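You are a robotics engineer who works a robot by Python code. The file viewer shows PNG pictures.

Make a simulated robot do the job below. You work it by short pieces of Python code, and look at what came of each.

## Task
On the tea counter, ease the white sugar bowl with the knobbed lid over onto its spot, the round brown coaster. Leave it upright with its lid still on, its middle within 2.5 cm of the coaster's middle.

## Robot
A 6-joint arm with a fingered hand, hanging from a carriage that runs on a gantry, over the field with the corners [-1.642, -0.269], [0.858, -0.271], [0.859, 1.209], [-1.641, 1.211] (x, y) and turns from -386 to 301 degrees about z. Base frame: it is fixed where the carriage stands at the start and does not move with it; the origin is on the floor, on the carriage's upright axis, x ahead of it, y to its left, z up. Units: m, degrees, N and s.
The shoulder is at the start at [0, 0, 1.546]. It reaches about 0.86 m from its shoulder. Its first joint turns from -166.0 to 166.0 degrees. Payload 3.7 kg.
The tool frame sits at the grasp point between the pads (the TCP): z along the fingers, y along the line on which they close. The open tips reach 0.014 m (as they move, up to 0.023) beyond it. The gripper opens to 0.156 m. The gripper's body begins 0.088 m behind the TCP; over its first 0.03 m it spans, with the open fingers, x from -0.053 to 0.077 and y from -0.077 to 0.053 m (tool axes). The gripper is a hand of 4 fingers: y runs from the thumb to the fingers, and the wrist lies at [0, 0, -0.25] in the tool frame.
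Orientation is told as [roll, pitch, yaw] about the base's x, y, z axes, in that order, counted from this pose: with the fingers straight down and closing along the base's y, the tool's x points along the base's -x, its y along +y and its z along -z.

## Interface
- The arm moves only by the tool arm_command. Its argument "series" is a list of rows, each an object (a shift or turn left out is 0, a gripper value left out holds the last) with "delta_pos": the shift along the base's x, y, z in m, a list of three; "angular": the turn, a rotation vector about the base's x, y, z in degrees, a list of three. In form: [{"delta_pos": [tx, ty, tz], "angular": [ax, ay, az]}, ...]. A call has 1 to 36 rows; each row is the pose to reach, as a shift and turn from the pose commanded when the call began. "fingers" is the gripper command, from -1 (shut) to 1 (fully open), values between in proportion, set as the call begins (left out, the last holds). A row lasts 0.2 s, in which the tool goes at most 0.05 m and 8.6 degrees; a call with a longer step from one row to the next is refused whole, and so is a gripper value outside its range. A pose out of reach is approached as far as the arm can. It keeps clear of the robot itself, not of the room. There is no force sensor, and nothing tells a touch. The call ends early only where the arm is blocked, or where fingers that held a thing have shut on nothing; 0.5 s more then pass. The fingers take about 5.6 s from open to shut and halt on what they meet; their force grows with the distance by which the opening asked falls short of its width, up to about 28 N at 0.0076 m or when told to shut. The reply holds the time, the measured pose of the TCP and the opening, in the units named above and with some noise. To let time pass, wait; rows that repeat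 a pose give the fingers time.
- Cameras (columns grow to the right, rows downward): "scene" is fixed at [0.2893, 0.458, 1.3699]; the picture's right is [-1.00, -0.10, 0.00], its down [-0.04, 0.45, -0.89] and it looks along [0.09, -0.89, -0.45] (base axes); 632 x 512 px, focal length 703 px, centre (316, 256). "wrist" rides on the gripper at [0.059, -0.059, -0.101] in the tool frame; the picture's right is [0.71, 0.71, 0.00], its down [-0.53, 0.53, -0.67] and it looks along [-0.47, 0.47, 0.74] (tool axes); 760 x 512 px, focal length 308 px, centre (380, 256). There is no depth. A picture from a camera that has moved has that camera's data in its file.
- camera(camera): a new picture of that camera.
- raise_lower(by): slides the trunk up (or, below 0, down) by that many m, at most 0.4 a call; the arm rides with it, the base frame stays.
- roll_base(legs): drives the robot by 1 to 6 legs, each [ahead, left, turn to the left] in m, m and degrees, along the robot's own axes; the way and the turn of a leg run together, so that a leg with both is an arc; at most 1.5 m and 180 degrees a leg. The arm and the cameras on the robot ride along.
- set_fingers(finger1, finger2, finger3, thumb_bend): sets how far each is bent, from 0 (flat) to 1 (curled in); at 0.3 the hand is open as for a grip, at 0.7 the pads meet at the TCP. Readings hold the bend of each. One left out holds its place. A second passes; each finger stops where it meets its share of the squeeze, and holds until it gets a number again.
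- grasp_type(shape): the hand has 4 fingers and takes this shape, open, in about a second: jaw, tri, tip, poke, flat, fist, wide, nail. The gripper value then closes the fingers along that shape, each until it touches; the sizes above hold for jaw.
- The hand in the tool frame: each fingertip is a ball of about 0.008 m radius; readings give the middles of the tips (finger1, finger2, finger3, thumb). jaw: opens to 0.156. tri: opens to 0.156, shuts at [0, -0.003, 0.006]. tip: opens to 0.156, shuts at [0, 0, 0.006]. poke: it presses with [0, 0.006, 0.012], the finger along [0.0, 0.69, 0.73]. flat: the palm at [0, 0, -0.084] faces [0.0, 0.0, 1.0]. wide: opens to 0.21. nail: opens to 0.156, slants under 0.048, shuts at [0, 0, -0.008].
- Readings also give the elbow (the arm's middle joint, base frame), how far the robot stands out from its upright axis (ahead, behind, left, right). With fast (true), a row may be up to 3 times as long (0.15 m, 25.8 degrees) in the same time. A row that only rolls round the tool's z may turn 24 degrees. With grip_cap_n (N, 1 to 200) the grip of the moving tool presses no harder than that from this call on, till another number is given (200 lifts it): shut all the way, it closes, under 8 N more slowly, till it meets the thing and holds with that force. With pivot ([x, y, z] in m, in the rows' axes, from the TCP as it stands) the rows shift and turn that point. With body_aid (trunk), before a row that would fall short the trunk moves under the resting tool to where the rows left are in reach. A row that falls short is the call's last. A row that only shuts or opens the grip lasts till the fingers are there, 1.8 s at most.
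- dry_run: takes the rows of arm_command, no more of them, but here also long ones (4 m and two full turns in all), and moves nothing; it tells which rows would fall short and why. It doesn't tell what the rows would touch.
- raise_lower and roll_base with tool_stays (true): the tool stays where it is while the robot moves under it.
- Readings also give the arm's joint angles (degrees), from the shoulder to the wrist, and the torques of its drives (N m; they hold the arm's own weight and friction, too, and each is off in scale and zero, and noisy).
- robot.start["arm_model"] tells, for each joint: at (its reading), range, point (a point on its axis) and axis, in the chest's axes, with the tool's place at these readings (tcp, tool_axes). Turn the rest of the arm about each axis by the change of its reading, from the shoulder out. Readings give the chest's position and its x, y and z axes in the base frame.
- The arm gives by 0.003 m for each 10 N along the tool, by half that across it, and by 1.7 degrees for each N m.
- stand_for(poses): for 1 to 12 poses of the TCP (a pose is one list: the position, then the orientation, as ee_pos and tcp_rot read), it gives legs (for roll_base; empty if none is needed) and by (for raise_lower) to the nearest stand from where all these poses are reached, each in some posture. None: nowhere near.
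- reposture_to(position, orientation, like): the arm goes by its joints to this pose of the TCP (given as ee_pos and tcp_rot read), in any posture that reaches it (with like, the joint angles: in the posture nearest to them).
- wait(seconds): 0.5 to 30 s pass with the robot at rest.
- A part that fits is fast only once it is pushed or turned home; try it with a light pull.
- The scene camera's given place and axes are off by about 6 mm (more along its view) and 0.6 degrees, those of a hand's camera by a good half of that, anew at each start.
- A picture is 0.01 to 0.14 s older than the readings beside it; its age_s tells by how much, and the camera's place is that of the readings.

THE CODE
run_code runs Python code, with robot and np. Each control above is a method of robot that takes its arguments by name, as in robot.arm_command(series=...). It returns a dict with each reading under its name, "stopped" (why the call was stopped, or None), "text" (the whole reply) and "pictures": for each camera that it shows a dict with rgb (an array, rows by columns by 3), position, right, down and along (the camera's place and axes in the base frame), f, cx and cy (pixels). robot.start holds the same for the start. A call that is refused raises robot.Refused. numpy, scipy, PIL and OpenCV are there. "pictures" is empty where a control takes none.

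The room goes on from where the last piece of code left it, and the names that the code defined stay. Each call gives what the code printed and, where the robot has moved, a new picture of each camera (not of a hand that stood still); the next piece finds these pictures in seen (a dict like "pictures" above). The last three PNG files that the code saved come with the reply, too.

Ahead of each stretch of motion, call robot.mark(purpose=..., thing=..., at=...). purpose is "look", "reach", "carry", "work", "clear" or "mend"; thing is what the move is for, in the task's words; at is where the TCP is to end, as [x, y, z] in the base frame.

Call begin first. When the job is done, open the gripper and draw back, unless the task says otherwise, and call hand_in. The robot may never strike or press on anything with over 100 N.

Request:
begin()

```text
The code runs in /workdir/runs/start0.
t: 0.0
ee_pos: [0.5057, 0.0254, 1.1369]
tcp_rot: [0.0, 0.0, 0.0]
opening: 0.1559
shape: jaw
bend: [0.3, 0.3, 0.3, 0.3]
fingertips: [[0.0857, 0.0006, 0.0061], [-0.0004, 0.0862, 0.0063], [-0.0857, 0.0001, 0.0055], [0.0001, -0.0857, 0.0059]]
joint angles: [-2.8, 41.0, 0.0, 72.6, 0.0, -113.6, -87.2]
joint torques: [-0.12, 18.17, 0.86, 5.31, -0.05, 0.08, -0.01]
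elbow: [0.2485, 0.0105, 1.313]
trunk travel left (down, up): [-0.612, 0.067]
robot x, y, heading: [-0.0007, 0.0002, -0.2]
stands out: [0.601, 0.094, 0.12, 0.094]
chest position: [0.0002, 0.0001, 1.5452]
chest axes: [[1.0, 0.0, 0.0], [0.0, 1.0, 0.0], [0.0, 0.0, 1.0]]
at 0 s; pictures: scene, wrist
```

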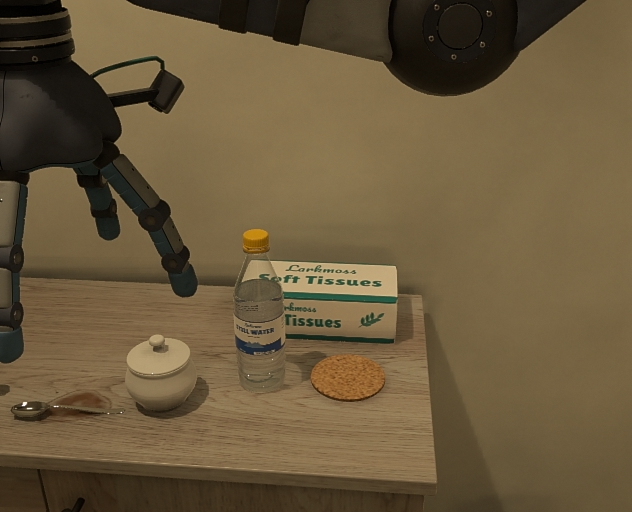

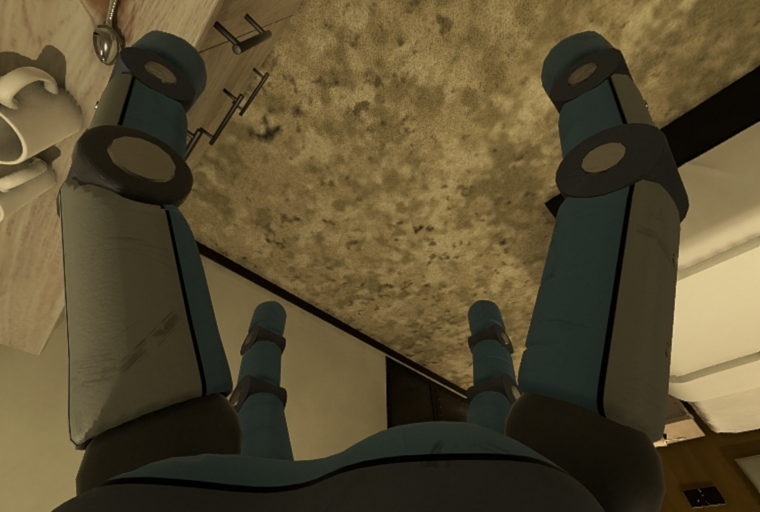

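```python
from PIL import Image
s=robot.start
print(s.keys())
for k,v in s['pictures'].items():
    print(k,{a:b for a,b in v.items() if a!='rgb'})
print(s['arm_model'])
im=Image.fromarray(s['pictures']['scene']['rgb'])
im.crop((0,220,460,512)).resize((1610,1022),Image.LANCZOS).save('a.png')
im.crop((100,315,220,425)).resize((1080,990),Image.BICUBIC).save('b.png')
Image.fromarray(s['pictures']['wrist']['rgb']).resize((1520,1024),Image.LANCZOS).save('c.png')
```

```text
dict_keys(['stopped', 'text', 't', 'ee_pos', 'tcp_rot', 'opening', 'shape', 'bend', 'fingertips', 'joint angles', 'joint torques', 'elbow', 'trunk travel left (down, up)', 'robot x, y, heading', 'stands out', 'chest position', 'chest axes', 'pictures', 'arm_model'])
scene {'position': array([0.2893, 0.458 , 1.3699]), 'right': array([-0.9953, -0.0967,  0.    ]), 'down': array([-0.0437,  0.4498, -0.8921]), 'along': array([ 0.0862, -0.8879, -0.4519]), 'f': 703.4, 'cx': 316.0, 'cy': 256.0, 'age_s': 0.093}
wrist {'position': array([ 0.4479, -0.0336,  1.2374]), 'right': array([-7.083e-01,  7.059e-01, -7.000e-04]), 'down': array([0.5248, 0.5273, 0.6682]), 'along': array([ 0.472,  0.473, -0.744]), 'f': 308.5, 'cx': 380.0, 'cy': 256.0, 'age_s': 0.068}
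{'at': [-2.8, 41.01, 0.0, 72.63, -0.04, -113.65, -87.17], 'range': [[-164.0, 164.0], [-66.0, 124.0], [0.0, 0.0], [2.0, 147.0], [-84.0, 84.0], [-115.0, 115.0], [-172.0, 172.0]], 'point': [[0.0, 0.0, 0.0984], [0.0, 0.0, 0.0], [0.0667, 0.0033, -0.0768], [0.2489, 0.0122, -0.233], [0.4391, 0.0215, -0.188], [0.506, 0.0248, -0.1587], [0.506, 0.0248, -0.2287]], 'axis': [[0.0, 0.0, -1.0], [0.0489, -0.9988, 0.0], [0.0, 0.0, 0.0], [0.0489, -0.9988, 0.0], [0.4006, 0.0196, -0.916], [0.0495, -0.9988, 0.0003], [0.0, -0.0003, -1.0]], 'slides': [False, False, False, False, False, False, False], 'tcp': [0.506, 0.0248, -0.409], 'tool_axes': [[-1.0, 0.0, 0.0], [0.0, 1.0, -0.0003], [0.0, -0.0003, -1.0]]}
at 0 s; pictures: a.png, b.png, c.png
```

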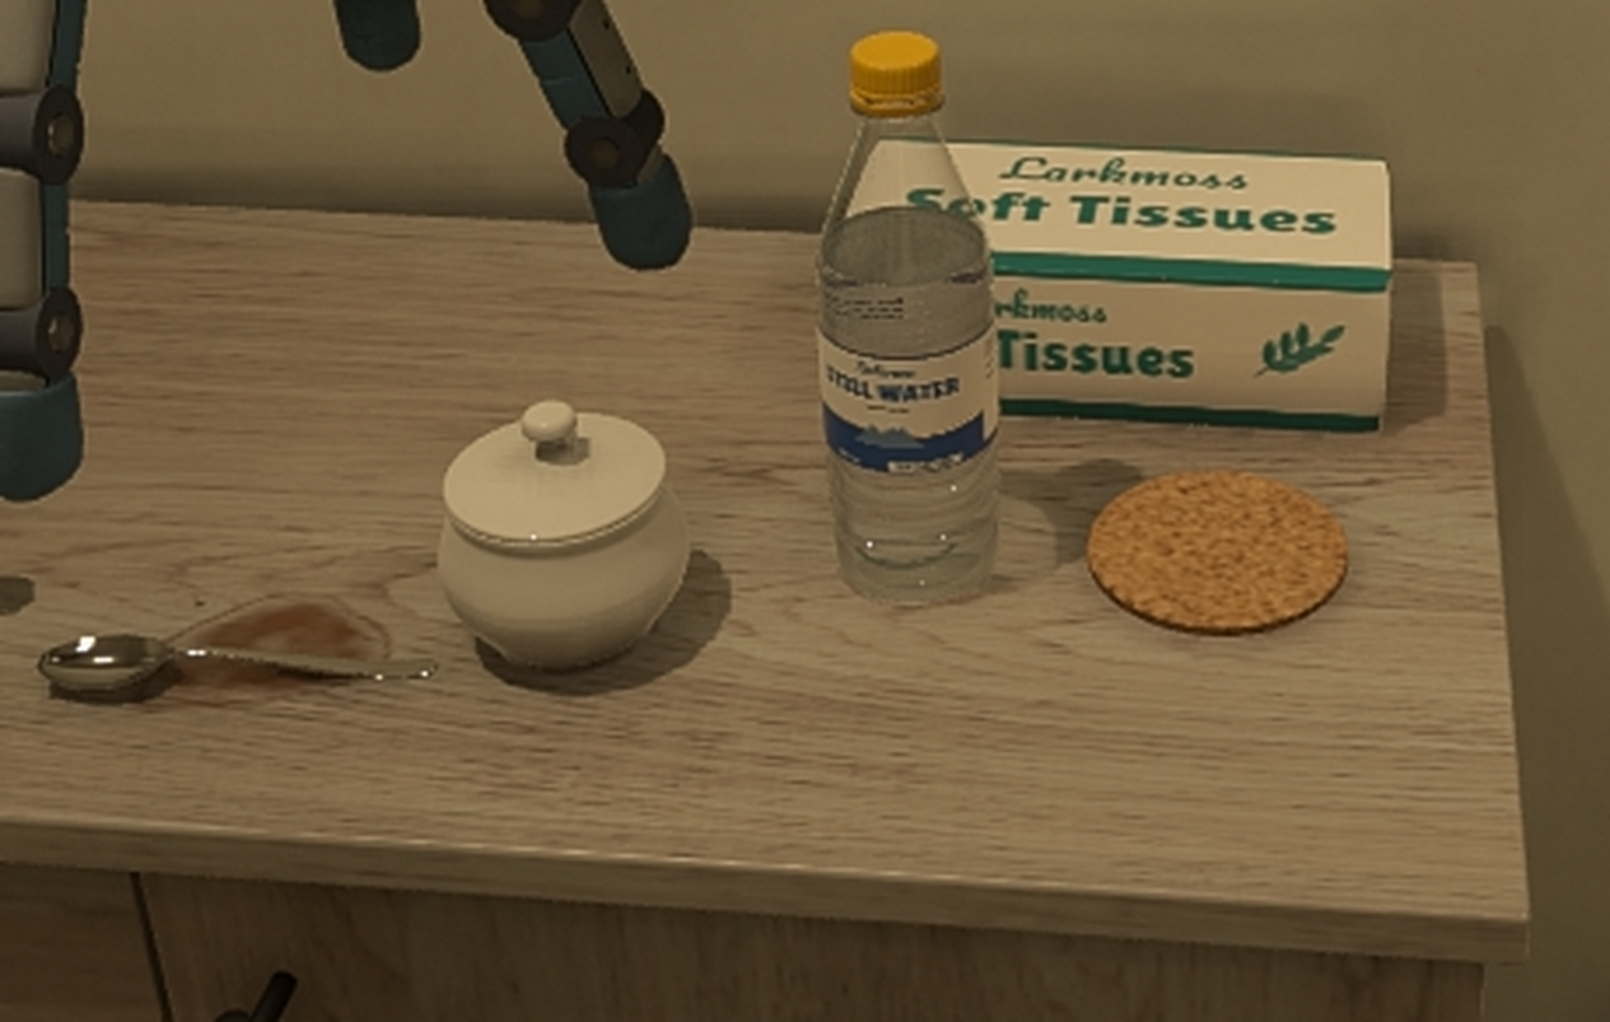

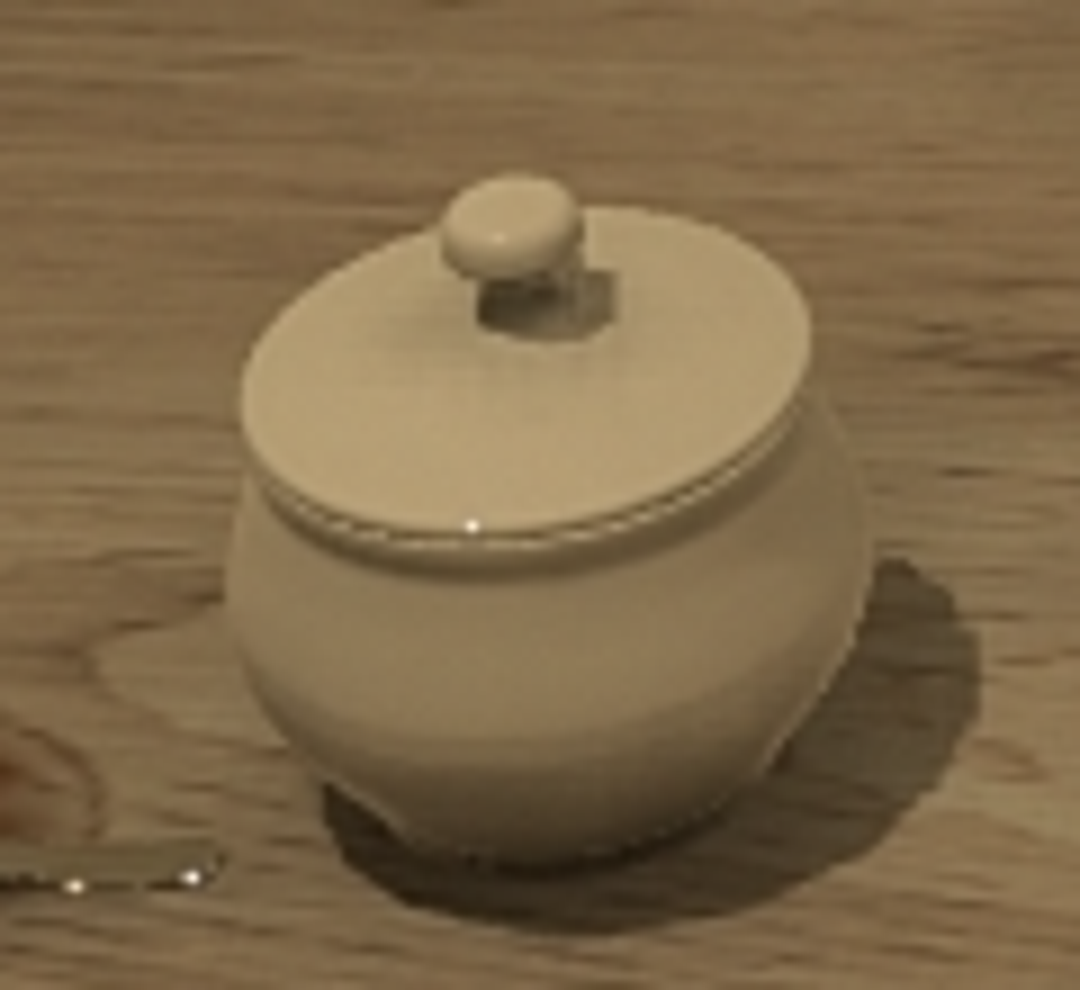

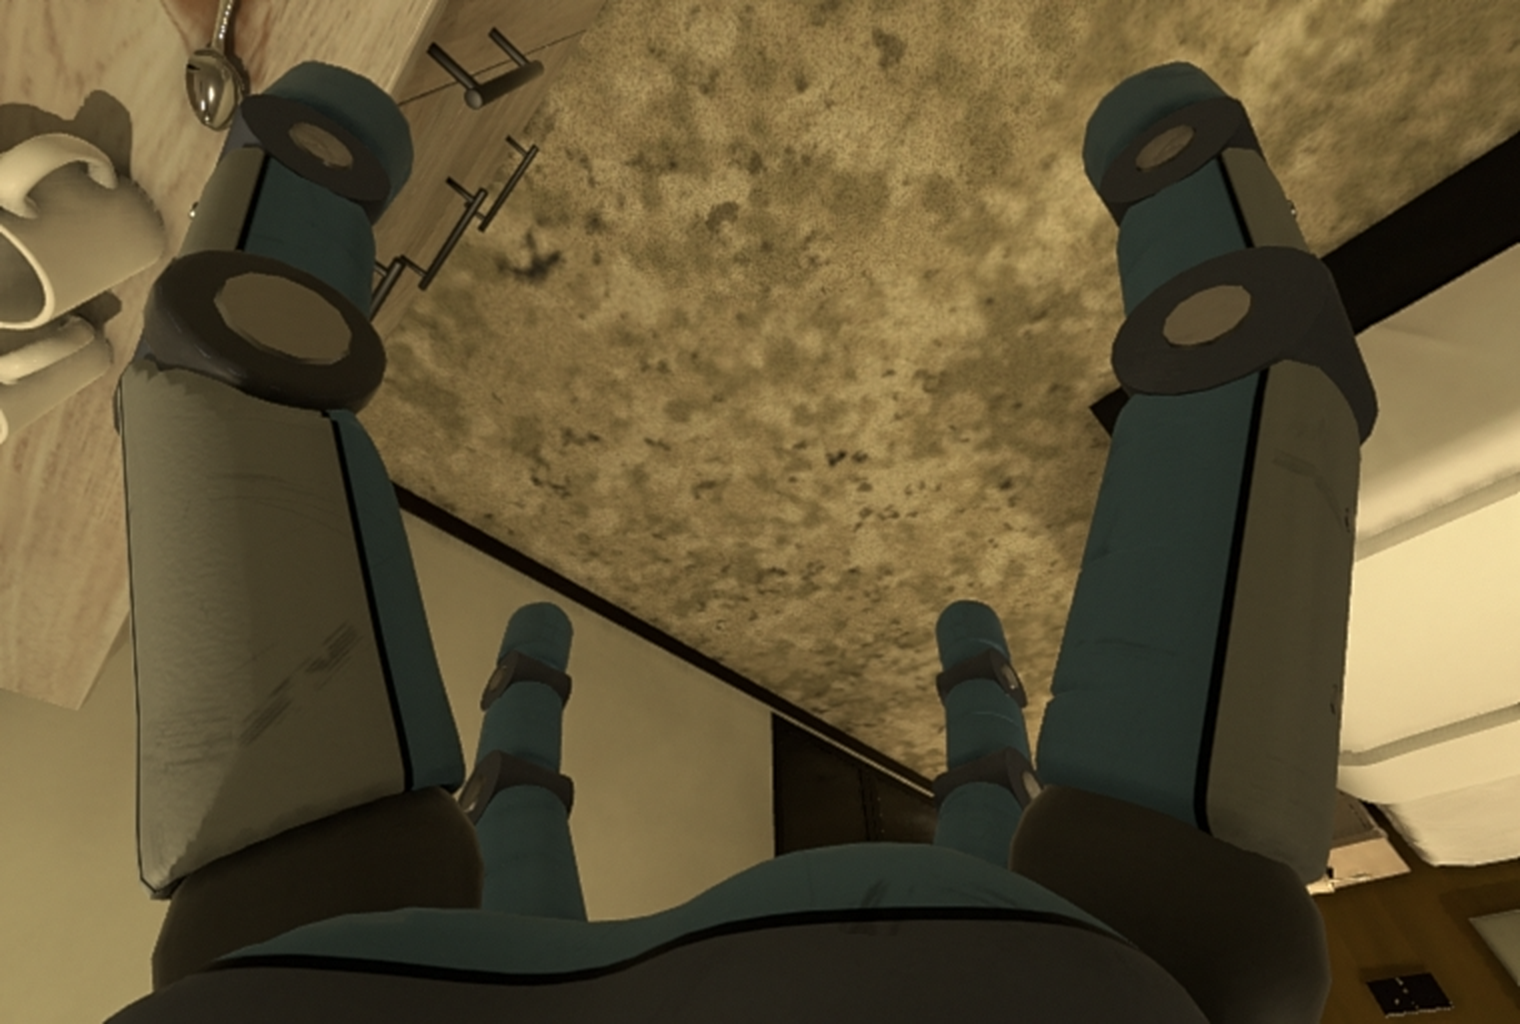

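```python
S=s['pictures']['scene'];W0=s['pictures']['wrist']
def ray(c,u,v):
    d=np.array(c['along'])+np.array(c['right'])*(u-c['cx'])/c['f']+np.array(c['down'])*(v-c['cy'])/c['f']
    return np.array(c['position']),d/np.linalg.norm(d)
def tri(*obs):
    A=np.zeros((3,3));b=np.zeros(3);rs=[ray(*o) for o in obs]
    for p,d in rs:
        M=np.eye(3)-np.outer(d,d);A+=M;b+=M@p
    x=np.linalg.solve(A,b)
    return x,[np.linalg.norm(np.cross(x-p,d)) for p,d in rs]
def onz(c,u,v,z):
    p,d=ray(c,u,v);return p+d*(z-p[2])/d[2]
def proj(c,X):
    d=np.atleast_2d(X)-np.array(c['position'])
    z=d@np.array(c['along'])
    return np.stack([c['cx']+c['f']*(d@np.array(c['right']))/z,c['cy']+c['f']*(d@np.array(c['down']))/z],-1)
np.set_printoptions(precision=4,suppress=True)
print(tri((S,11.3,409.5),(W0,109,64.5)))
print(tri((S,49,406),(W0,108,24)))
print(tri((S,81,499),(W0,237,49)))
for z in (0.8,0.82,0.85,0.88,0.9):
    print(z,'edge',onz(S,0,453.5,z),onz(S,436,482,z),onz(W0,222,0,z),onz(W0,197,43,z),'back',onz(S,30,278,z),onz(S,422,295,z))
    print('   bowl',onz(S,163,397,z),'coaster',onz(S,348,377,z),onz(S,311,377,z),onz(S,385,377,z),'bottle',onz(S,262,379,z))
```

```text
(array([ 0.7489, -0.2192,  0.7843]), [np.float64(0.0002846177121940923), np.float64(0.00028461771219387915)])
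(array([ 0.7048, -0.2331,  0.7822]), [np.float64(0.0004774076395524912), np.float64(0.00047740763955255025)])
(array([ 0.6285, -0.1208,  0.7422]), [np.float64(0.005347821042084951), np.float64(0.00534782104208455)])
0.8 edge [ 0.7121 -0.1247  0.8   ] [ 0.214  -0.1284  0.8   ] [ 0.5824 -0.1435  0.8   ] [ 0.6402 -0.1461  0.8   ] back [ 0.8707 -0.5332  0.8   ] [ 0.214  -0.5395  0.8   ]
   bowl [ 0.5549 -0.2438  0.8   ] coaster [ 0.3207 -0.3092  0.8   ] [ 0.37   -0.3044  0.8   ] [ 0.2715 -0.314   0.8   ] bottle [ 0.4346 -0.2937  0.8   ]
0.82 edge [ 0.6972 -0.1043  0.82  ] [ 0.2166 -0.1078  0.82  ] [ 0.5763 -0.1385  0.82  ] [ 0.6314 -0.1409  0.82  ] back [ 0.8503 -0.4984  0.82  ] [ 0.2167 -0.5045  0.82  ]
   bowl [ 0.5456 -0.2192  0.82  ] coaster [ 0.3196 -0.2823  0.82  ] [ 0.3672 -0.2776  0.82  ] [ 0.2721 -0.2869  0.82  ] bottle [ 0.4295 -0.2673  0.82  ]
0.85 edge [ 0.675  -0.0736  0.85  ] [ 0.2206 -0.0769  0.85  ] [ 0.5671 -0.1309  0.85  ] [ 0.6182 -0.1332  0.85  ] back [ 0.8197 -0.4463  0.85  ] [ 0.2206 -0.452   0.85  ]
   bowl [ 0.5316 -0.1822  0.85  ] coaster [ 0.318  -0.2419  0.85  ] [ 0.363  -0.2375  0.85  ] [ 0.273  -0.2462  0.85  ] bottle [ 0.4218 -0.2278  0.85  ]
0.88 edge [ 0.6527 -0.0429  0.88  ] [ 0.2245 -0.0461  0.88  ] [ 0.5578 -0.1234  0.88  ] [ 0.6051 -0.1255  0.88  ] back [ 0.7891 -0.3941  0.88  ] [ 0.2246 -0.3995  0.88  ]
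   bowl [ 0.5176 -0.1453  0.88  ] coaster [ 0.3163 -0.2015  0.88  ] [ 0.3587 -0.1974  0.88  ] [ 0.274  -0.2056  0.88  ] bottle [ 0.4142 -0.1882  0.88  ]
0.9 edge [ 0.6379 -0.0225  0.9   ] [ 0.2272 -0.0255  0.9   ] [ 0.5517 -0.1184  0.9   ] [ 0.5963 -0.1203  0.9   ] back [ 0.7687 -0.3593  0.9   ] [ 0.2272 -0.3645  0.9   ]
   bowl [ 0.5083 -0.1207  0.9   ] coaster [ 0.3152 -0.1746  0.9   ] [ 0.3559 -0.1706  0.9   ] [ 0.2746 -0.1785  0.9   ] bottle [ 0.4091 -0.1618  0.9   ]
at 0 s; pictures: none, as the robot has not moved
```

```python
from PIL import ImageDraw
from scipy.optimize import least_squares
ZT=0.776
def circ(c,r,z,n=180):
    t=np.linspace(0,2*np.pi,n);return np.stack([c[0]+r*np.cos(t),c[1]+r*np.sin(t),np.full(n,z)],1)
def b2(p): return [(100+(x+.5)/9-.5,315+(y+.5)/9-.5) for x,y in p]
lid=np.array(b2([(242,400),(260,460),(330,510),(470,537),(600,515),(720,455),(790,385),(810,320),(790,262),(720,222),(630,206),(400,245),(300,305)]))
def fitc(cam,pts,z,x0):
    def res(p):
        P=np.array([onz(cam,u,v,z) for u,v in pts]);return np.linalg.norm(P[:,:2]-p[:2],axis=1)-p[2]
    r=least_squares(res,x0);return r.x,np.abs(r.fun).max()
for z in (0.83,0.84,0.85,0.86): print(z,fitc(S,lid,z,[.56,-.27,.04]))
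foot=np.array(b2([(410,845),(470,865),(540,870),(620,857),(690,825)]))
print('foot',fitc(S,foot,ZT,[.56,-.27,.03]))
def a2(p): return [((x+.5)/3.5-.5,220+(y+.5)/3.5-.5) for x,y in p]
co=a2([(1088,548),(1120,497),(1215,470),(1310,495),(1349,550),(1315,605),(1225,629),(1130,603)])
print('coaster',fitc(S,co,ZT+.005,[.32,-.34,.05]))
for z in (0.86,0.87,0.88): print('knob',onz(S,*b2([(512,222)])[0],z))
bo=a2([(838,565),(865,592),(915,603),(965,595),(995,570)])
print('bottle',fitc(S,bo,ZT,[.44,-.32,.03]))
for z in (0.98,0.99,1.0,1.01): print('cap',onz(S,256,234,z))
print('box',onz(S,394,343,ZT),onz(S,286,338,ZT),[onz(S,397,297,z) for z in (0.84,0.85,0.86)])
print('spoon end',onz(S,125,411,ZT+.005))
print('mug',onz(W0,80,110,ZT),onz(W0,27,150,ZT+.09))
```

```text
0.83 (array([ 0.5728, -0.2932,  0.0415]), np.float64(0.0018092624945741584))
0.84 (array([ 0.5675, -0.2793,  0.0407]), np.float64(0.0017757534855877))
0.85 (array([ 0.5623, -0.2654,  0.04  ]), np.float64(0.0017422405840080563))
0.86 (array([ 0.557 , -0.2515,  0.0392]), np.float64(0.0017087296007202366))
foot (array([ 0.5673, -0.2733,  0.0296]), np.float64(0.00016647969092333306))
coaster (array([ 0.322 , -0.3381,  0.0516]), np.float64(0.0005988400603479591))
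knob [ 0.5699 -0.2854  0.86  ]
knob [ 0.5644 -0.2708  0.87  ]
knob [ 0.5589 -0.2563  0.88  ]
bottle (array([ 0.4405, -0.3292,  0.0328]), np.float64(0.0007785039967276516))
cap [ 0.4479 -0.3638  0.98  ]
cap [ 0.4438 -0.3428  0.99  ]
cap [ 0.4398 -0.3217  1.    ]
cap [ 0.4357 -0.3006  1.01  ]
box [ 0.2581 -0.4325  0.776 ] [ 0.4213 -0.4302  0.776 ] [array([ 0.2567, -0.4599,  0.84  ]), array([ 0.2574, -0.4425,  0.85  ]), array([ 0.258 , -0.4252,  0.86  ])]
spoon end [ 0.6043 -0.2345  0.781 ]
mug [ 0.8452 -0.2352  0.776 ] [ 0.8687 -0.2306  0.866 ]
at 0 s; pictures: none, as the robot has not moved
```

```python
B=np.array([0.5663,-0.2738])
# silhouette points -> for each z the min distance of the rays to the axis bounds the radius
sil=b2([(243,490),(230,540),(225,590),(233,650),(262,715),(300,770),(350,805),(410,845),(690,825),(760,778),(800,720),(845,655),(870,590),(872,530),(857,470),(825,410)])
prof=[]
for z in np.arange(ZT,ZT+0.075,0.005):
    P=np.array([onz(S,u,v,z) for u,v in sil]);d=np.linalg.norm(P[:,:2]-B,axis=1)
    print(round(z-ZT,3),d[:8].min().round(4),d[8:].min().round(4));prof.append((z,d.min()))
def overlay(cam,curves,box,sc,name):
    im=Image.fromarray(cam['rgb']).crop(box).resize(((box[2]-box[0])*sc,(box[3]-box[1])*sc),Image.BICUBIC)
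    dr=ImageDraw.Draw(im)
    for c in curves:
        p=(proj(cam,c)+.5-np.array(box[:2]))*sc
        dr.line([tuple(q) for q in p],fill=(255,0,0),width=1)
    im.save(name)
overlay(S,[circ(B,r,z) for z,r in prof],(100,315,220,425),9,'a.png')
print(robot.stand_for(poses=[[.566,-.274,.81,0,0,0],[.566,-.274,.98,0,0,0],[.322,-.338,.82,0,0,0],[.322,-.338,1.0,0,0,0],[.44,-.17,.86,0,0,0]])['text'])
```

```text
0.0 0.0305 0.029
0.005 0.0347 0.0345
0.01 0.0375 0.0372
0.015 0.0412 0.0404
0.02 0.0435 0.0437
0.025 0.045 0.0461
0.03 0.0458 0.0469
0.035 0.0458 0.0466
0.04 0.0448 0.0456
0.045 0.0434 0.0434
0.05 0.0416 0.042
0.055 0.041 0.0418
0.06 0.0417 0.0428
0.065 0.0437 0.045
0.07 0.0466 0.0482
legs: [[0.375, -0.225, 0.0]]
by: 0.0
at 0 s; pictures: scene, wrist, a.png
```

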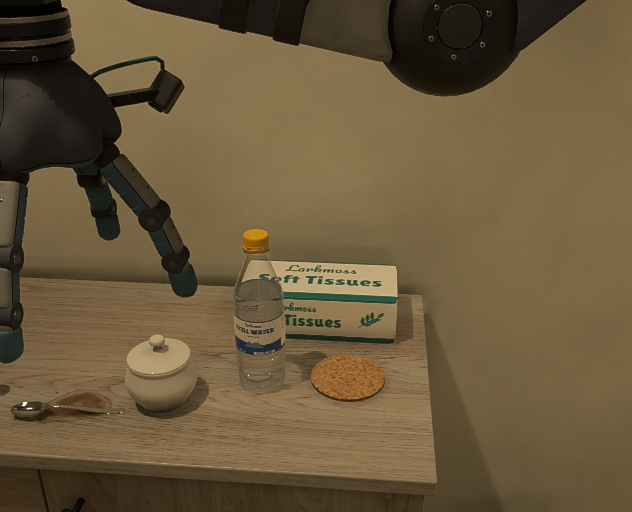

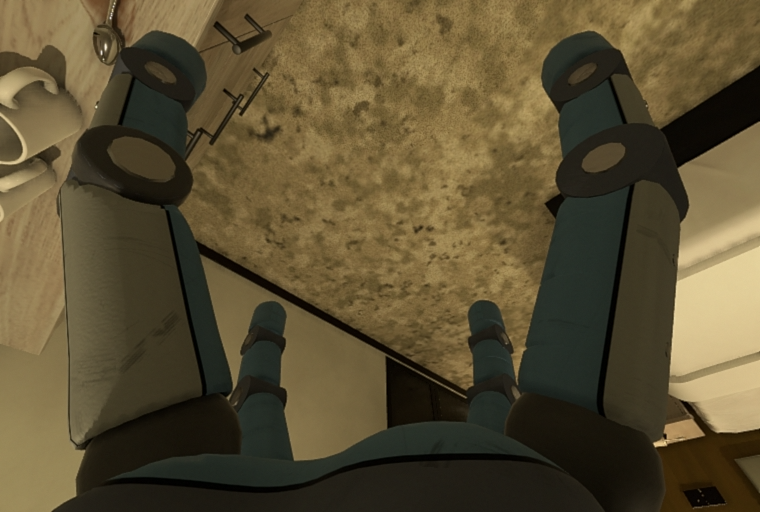

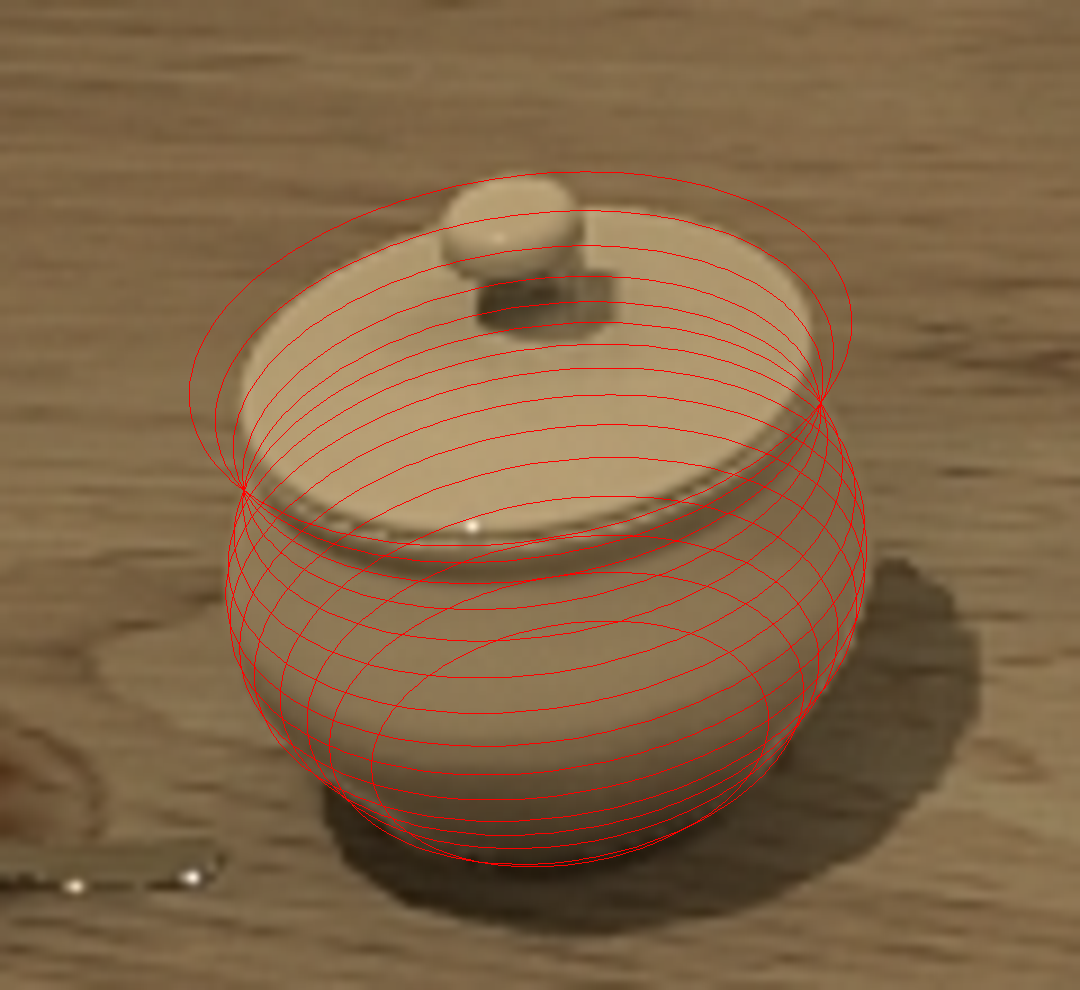

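```python
robot.mark(purpose="reach",thing="white sugar bowl",at=[0.566,-0.274,0.812])
r=robot.roll_base(legs=[[0.22,0.04,-32]]);print(r['text'])
bx=np.array(r['robot x, y, heading'][:2]);d=np.linalg.norm(B-bx)
by=(0.81+0.25+np.sqrt(0.578**2-d**2))-r['chest position'][2]
print(d,by)
```

```text
t: 2.0
ee_pos: [0.6684, -0.265, 1.1363]
tcp_rot: [0.0, 0.0, -31.1]
opening: 0.1559
shape: jaw
bend: [0.3, 0.3, 0.3, 0.3]
fingertips: [[0.0857, 0.0006, 0.0061], [-0.0004, 0.0862, 0.0063], [-0.0857, 0.0001, 0.0055], [0.0001, -0.0857, 0.0059]]
joint angles: [-2.8, 41.0, 0.0, 72.6, 0.0, -113.7, -87.2]
joint torques: [0.16, 17.79, 0.9, 5.5, -0.13, 0.14, 0.03]
elbow: [0.4422, -0.1415, 1.3105]
trunk travel left (down, up): [-0.612, 0.067]
robot x, y, heading: [0.2242, -0.0232, -31.3]
stands out: [0.601, 0.094, 0.12, 0.094]
chest position: [0.223, -0.0227, 1.5455]
chest axes: [[0.8549, -0.5188, 0.0], [0.5188, 0.8549, 0.0], [0.0, 0.0, 1.0]]
0.42406694047048754 -0.09275169637540137
at 2 s; pictures: scene, wrist
```

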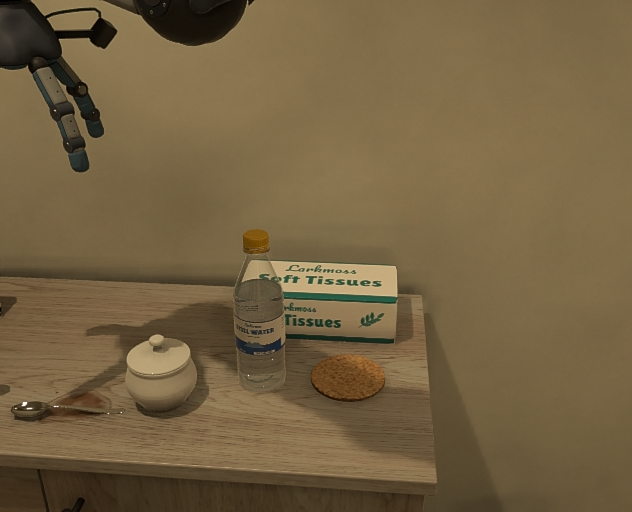

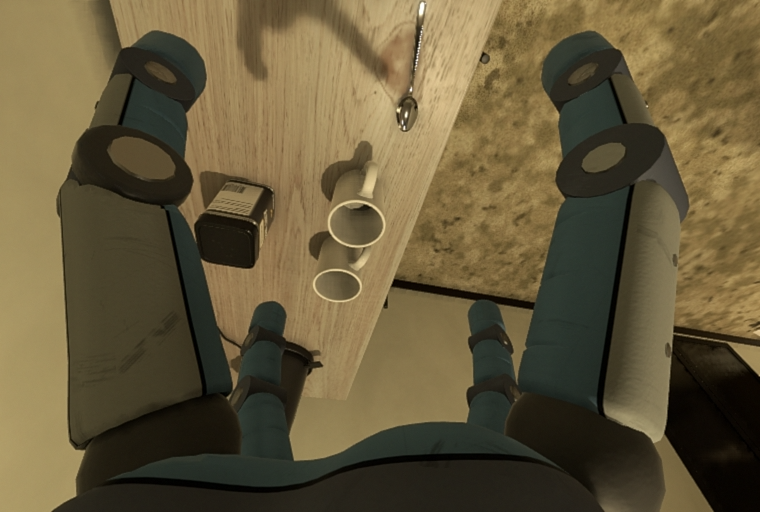

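```python
W1=seen['wrist']
print(tri((S,11.3,409.5),(W0,109,64.5),(W1,405.5,131.5)))
print(tri((S,125,411),(W1,423,1)))
from scipy.spatial.transform import Rotation as Rot
r=robot.raise_lower(by=-0.095);print(r['ee_pos'],r['tcp_rot'],r['stopped'])
def ease(n):
    t=np.arange(1,n+1)/n;return 0.5*t+0.5*(3*t**2-2*t**3)
p0=np.array(r['ee_pos']);y0=r['tcp_rot'][2]
T=np.array([B[0],B[1],0.92])
rows=[{"delta_pos":list((T-p0)*a),"angular":[0,0,(-117-y0)*a]} for a in ease(14)]
print(robot.dry_run(series=rows+[{"delta_pos":list(np.array(q)-p0),"angular":[0,0,yy-y0]} for q,yy in [((*B,0.81),-117),((*B,0.85),-117),((.44,-.19,.85),-122),((.32,-.26,.85),-127),((.322,-.338,.815),-130),((.322,-.338,.98),-130)]])['text'])
```

```text
(array([ 0.7391, -0.2107,  0.7949]), [np.float64(0.003746211676862869), np.float64(0.004001737658878369), np.float64(0.003833960651633626)])
(array([ 0.598 , -0.2304,  0.7855]), [np.float64(0.003997933036053507), np.float64(0.003997933036053496)])
[0.6696, -0.2652, 1.0416] [0.0, -0.1, -31.3] None
would fall short: row 20 (row 20: joint 5 at its end (1 is at the shoulder); short by 0.032 m and 0.0 degrees; the last pose is in reach with the trunk moved by 0.05 m; with body_aid the robot looks for a place from which the rows are in reach)
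fingertips at the last pose, as now bent (base frame): [[0.376, -0.271, 0.974], [0.387, -0.392, 0.974], [0.266, -0.403, 0.974], [0.255, -0.282, 0.974]]
at 4 s; pictures: scene, wrist
```

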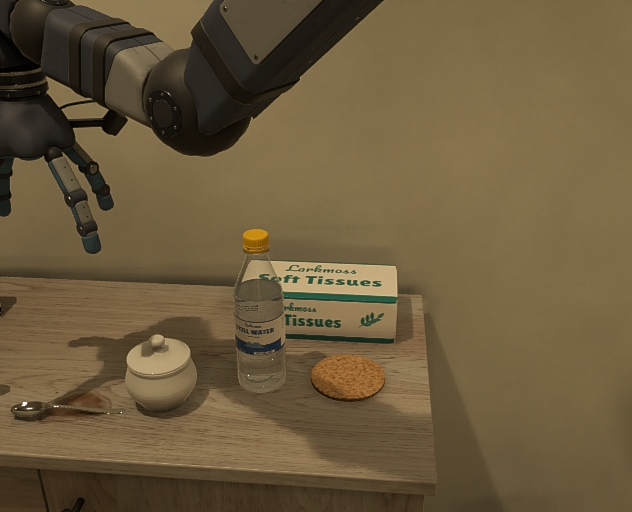

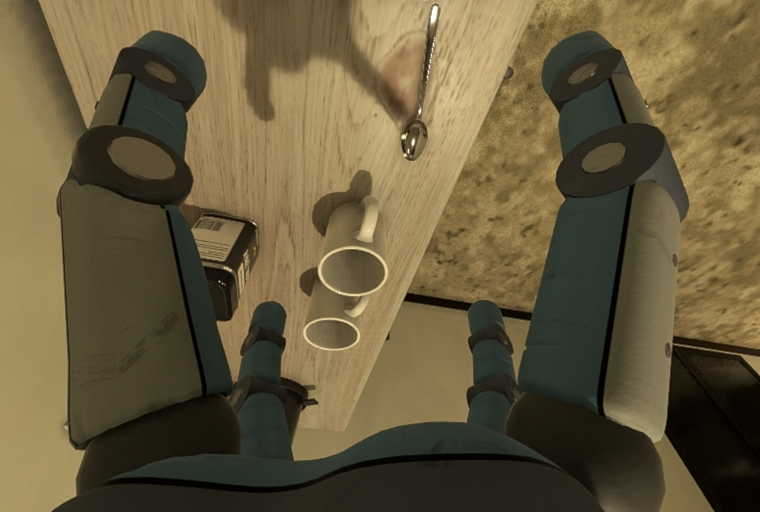

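```python
W2=seen['wrist']
T=np.array([0.562,-0.265,0.925])
rows=[{"delta_pos":list((T-p0)*a),"angular":[0,0,(-117-y0)*a]} for a in ease(14)]
r=robot.arm_command(series=rows,fingers=0.8);print(r['text'])
W3=robot.camera(camera='wrist')['pictures']['wrist']
Image.fromarray(W3['rgb']).resize((1520,1024),Image.LANCZOS).save('c.png')
```

```text
t: 7.0
ee_pos: [0.5602, -0.264, 0.9244]
tcp_rot: [-0.1, 0.1, -116.9]
opening: 0.1392
shape: jaw
bend: [0.34, 0.34, 0.34, 0.34]
fingertips: [[0.0779, 0.0, 0.0052], [-0.0002, 0.0784, 0.0057], [-0.0777, -0.0004, 0.0059], [0.0, -0.0776, 0.0059]]
joint angles: [4.4, 19.9, 0.0, 84.5, 0.3, -104.3, -9.1]
joint torques: [0.7, 13.25, 0.72, 6.04, 0.08, -0.04, -0.03]
elbow: [0.3413, -0.11, 1.1455]
joints allow a turn about the tool's z of: [180.0, -160.0]
trunk travel left (down, up): [-0.517, 0.162]
robot x, y, heading: [0.2247, -0.0232, -31.4]
stands out: [0.505, 0.094, 0.094, 0.123]
chest position: [0.2238, -0.0227, 1.4505]
chest axes: [[0.8547, -0.5191, -0.0001], [0.5191, 0.8547, 0.0], [0.0001, 0.0, 1.0]]
at 7 s; pictures: scene, wrist, c.png
```

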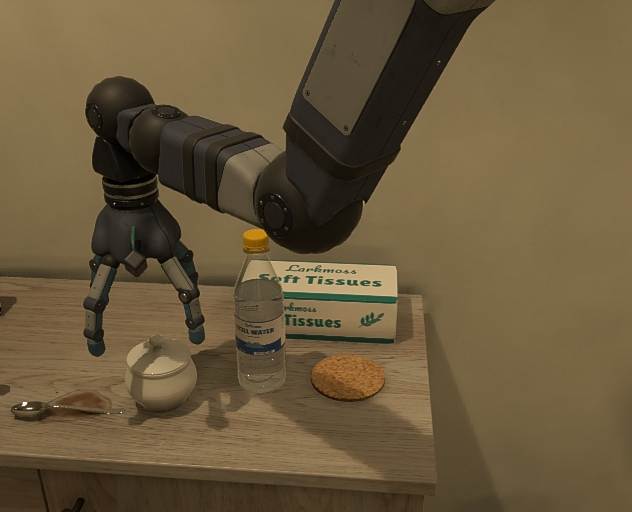

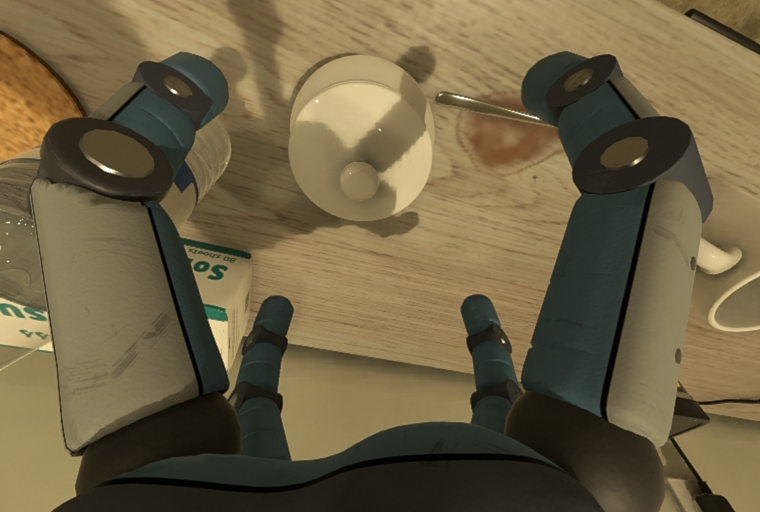

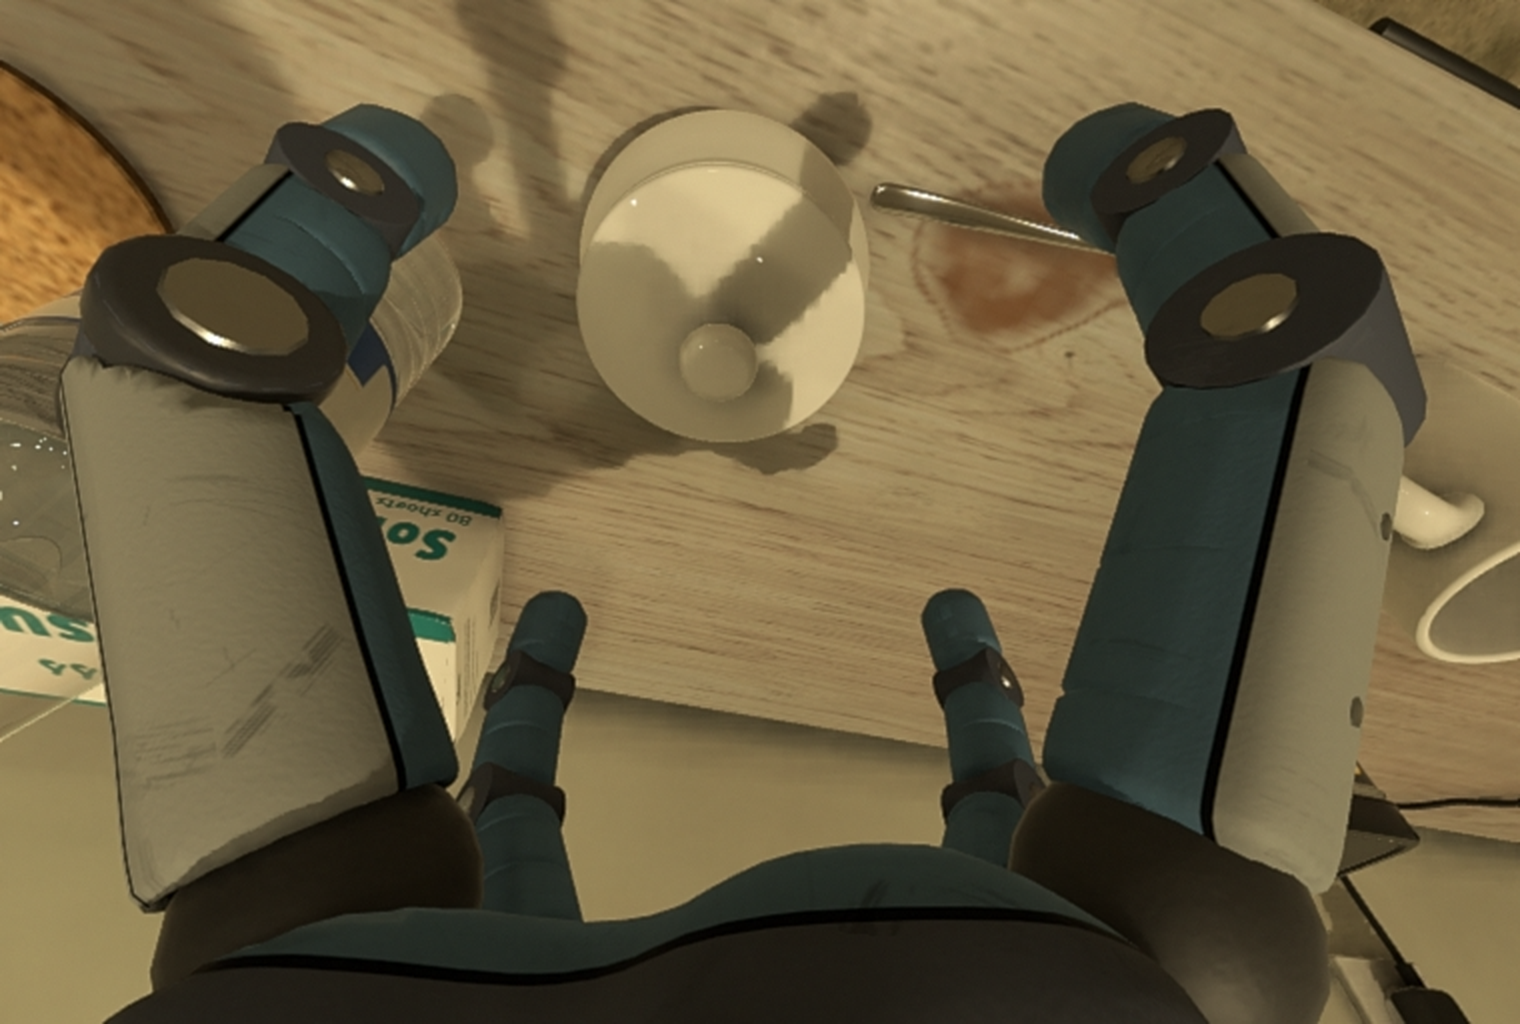

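```python
def c2(p): return [((x+.5)/2-.5,(y+.5)/2-.5) for x,y in p]
S3=seen['scene']
print('knob',tri((S,*b2([(512,228)])[0]),(W3,*c2([(718,361)])[0])))
print('speck',tri((S,*a2([(200,603)])[0]),(W3,*c2([(1070,354)])[0])))
print('spoon end',tri((S,125,411),(W3,435.5,97.5)),tri((W1,423,1),(W2,436,4),(W3,435.5,97.5)))
lw=c2([(578,300),(600,225),(650,180),(715,165),(790,185),(845,240),(864,305),(845,375),(790,425),(720,441),(650,425),(597,372)])
for z in (0.84,0.845,0.85,0.855,0.86): print(z,fitc(W3,lw,z,[.56,-.27,.04]),fitc(S,lid[:9],z,[.56,-.27,.04]))
R0=np.diag([-1.,1,-1])
def toolR(r): return Rot.from_euler('xyz',r['tcp_rot'],degrees=True).as_matrix()@R0
tips=np.array(r['ee_pos'])+np.array(r['fingertips'])@toolR(r).T
print(tips,proj(S,tips),proj(W3,tips))
def ball(cam,c,rad):
    d=c-cam['position'];d/=np.linalg.norm(d);a=np.cross(d,[1,0,0]);a/=np.linalg.norm(a);b=np.cross(d,a)
    t=np.linspace(0,2*np.pi,40)[:,None];return c+rad*(np.cos(t)*a+np.sin(t)*b)
overlay(S3,[ball(S,t,.008) for t in tips],(60,230,240,430),6,'a.png')
overlay(W3,[ball(W3,t,.008) for t in tips],(0,0,760,400),2,'b.png')
```

```text
knob (array([ 0.5537, -0.2575,  0.8806]), [np.float64(0.005487814670739898), np.float64(0.005487814670739866)])
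speck (array([ 0.7058, -0.2629,  0.7805]), [np.float64(0.0025821957580824213), np.float64(0.0025821957580822543)])
spoon end (array([ 0.5972, -0.2296,  0.7855]), [np.float64(0.004527578176350179), np.float64(0.004527578176350238)]) (array([ 0.5933, -0.2314,  0.7824]), [np.float64(0.0010793532689175043), np.float64(0.001245622894456619), np.float64(0.0002149691331344848)])
0.84 (array([ 0.5502, -0.2694,  0.0451]), np.float64(0.0012864880668024686)) (array([ 0.5682, -0.2796,  0.041 ]), np.float64(0.0015687706351930689))
0.845 (array([ 0.5498, -0.2671,  0.0439]), np.float64(0.0012518118355242663)) (array([ 0.5656, -0.2726,  0.0406]), np.float64(0.001553968153562471))
0.85 (array([ 0.5494, -0.2648,  0.0426]), np.float64(0.0012171356064591202)) (array([ 0.5629, -0.2657,  0.0403]), np.float64(0.0015391634057037099))
0.855 (array([ 0.549 , -0.2625,  0.0414]), np.float64(0.0011824593816910922)) (array([ 0.5603, -0.2587,  0.0399]), np.float64(0.0015243630097243888))
0.86 (array([ 0.5486, -0.2602,  0.0402]), np.float64(0.0011477831644703257)) (array([ 0.5577, -0.2517,  0.0395]), np.float64(0.0015095622271864076))
[[ 0.5954 -0.1945  0.9193]
 [ 0.63   -0.2996  0.9186]
 [ 0.5247 -0.3331  0.9184]
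 [ 0.491  -0.2289  0.9186]] [[106.0292 338.6207]
 [109.6016 292.4604]
 [196.2467 283.8491]
 [202.3284 327.7639]] [[548.4159 102.3187]
 [476.0168 314.4956]
 [278.4918 313.2471]
 [205.1431 101.8575]]
at 7 s; pictures: a.png, b.png
```

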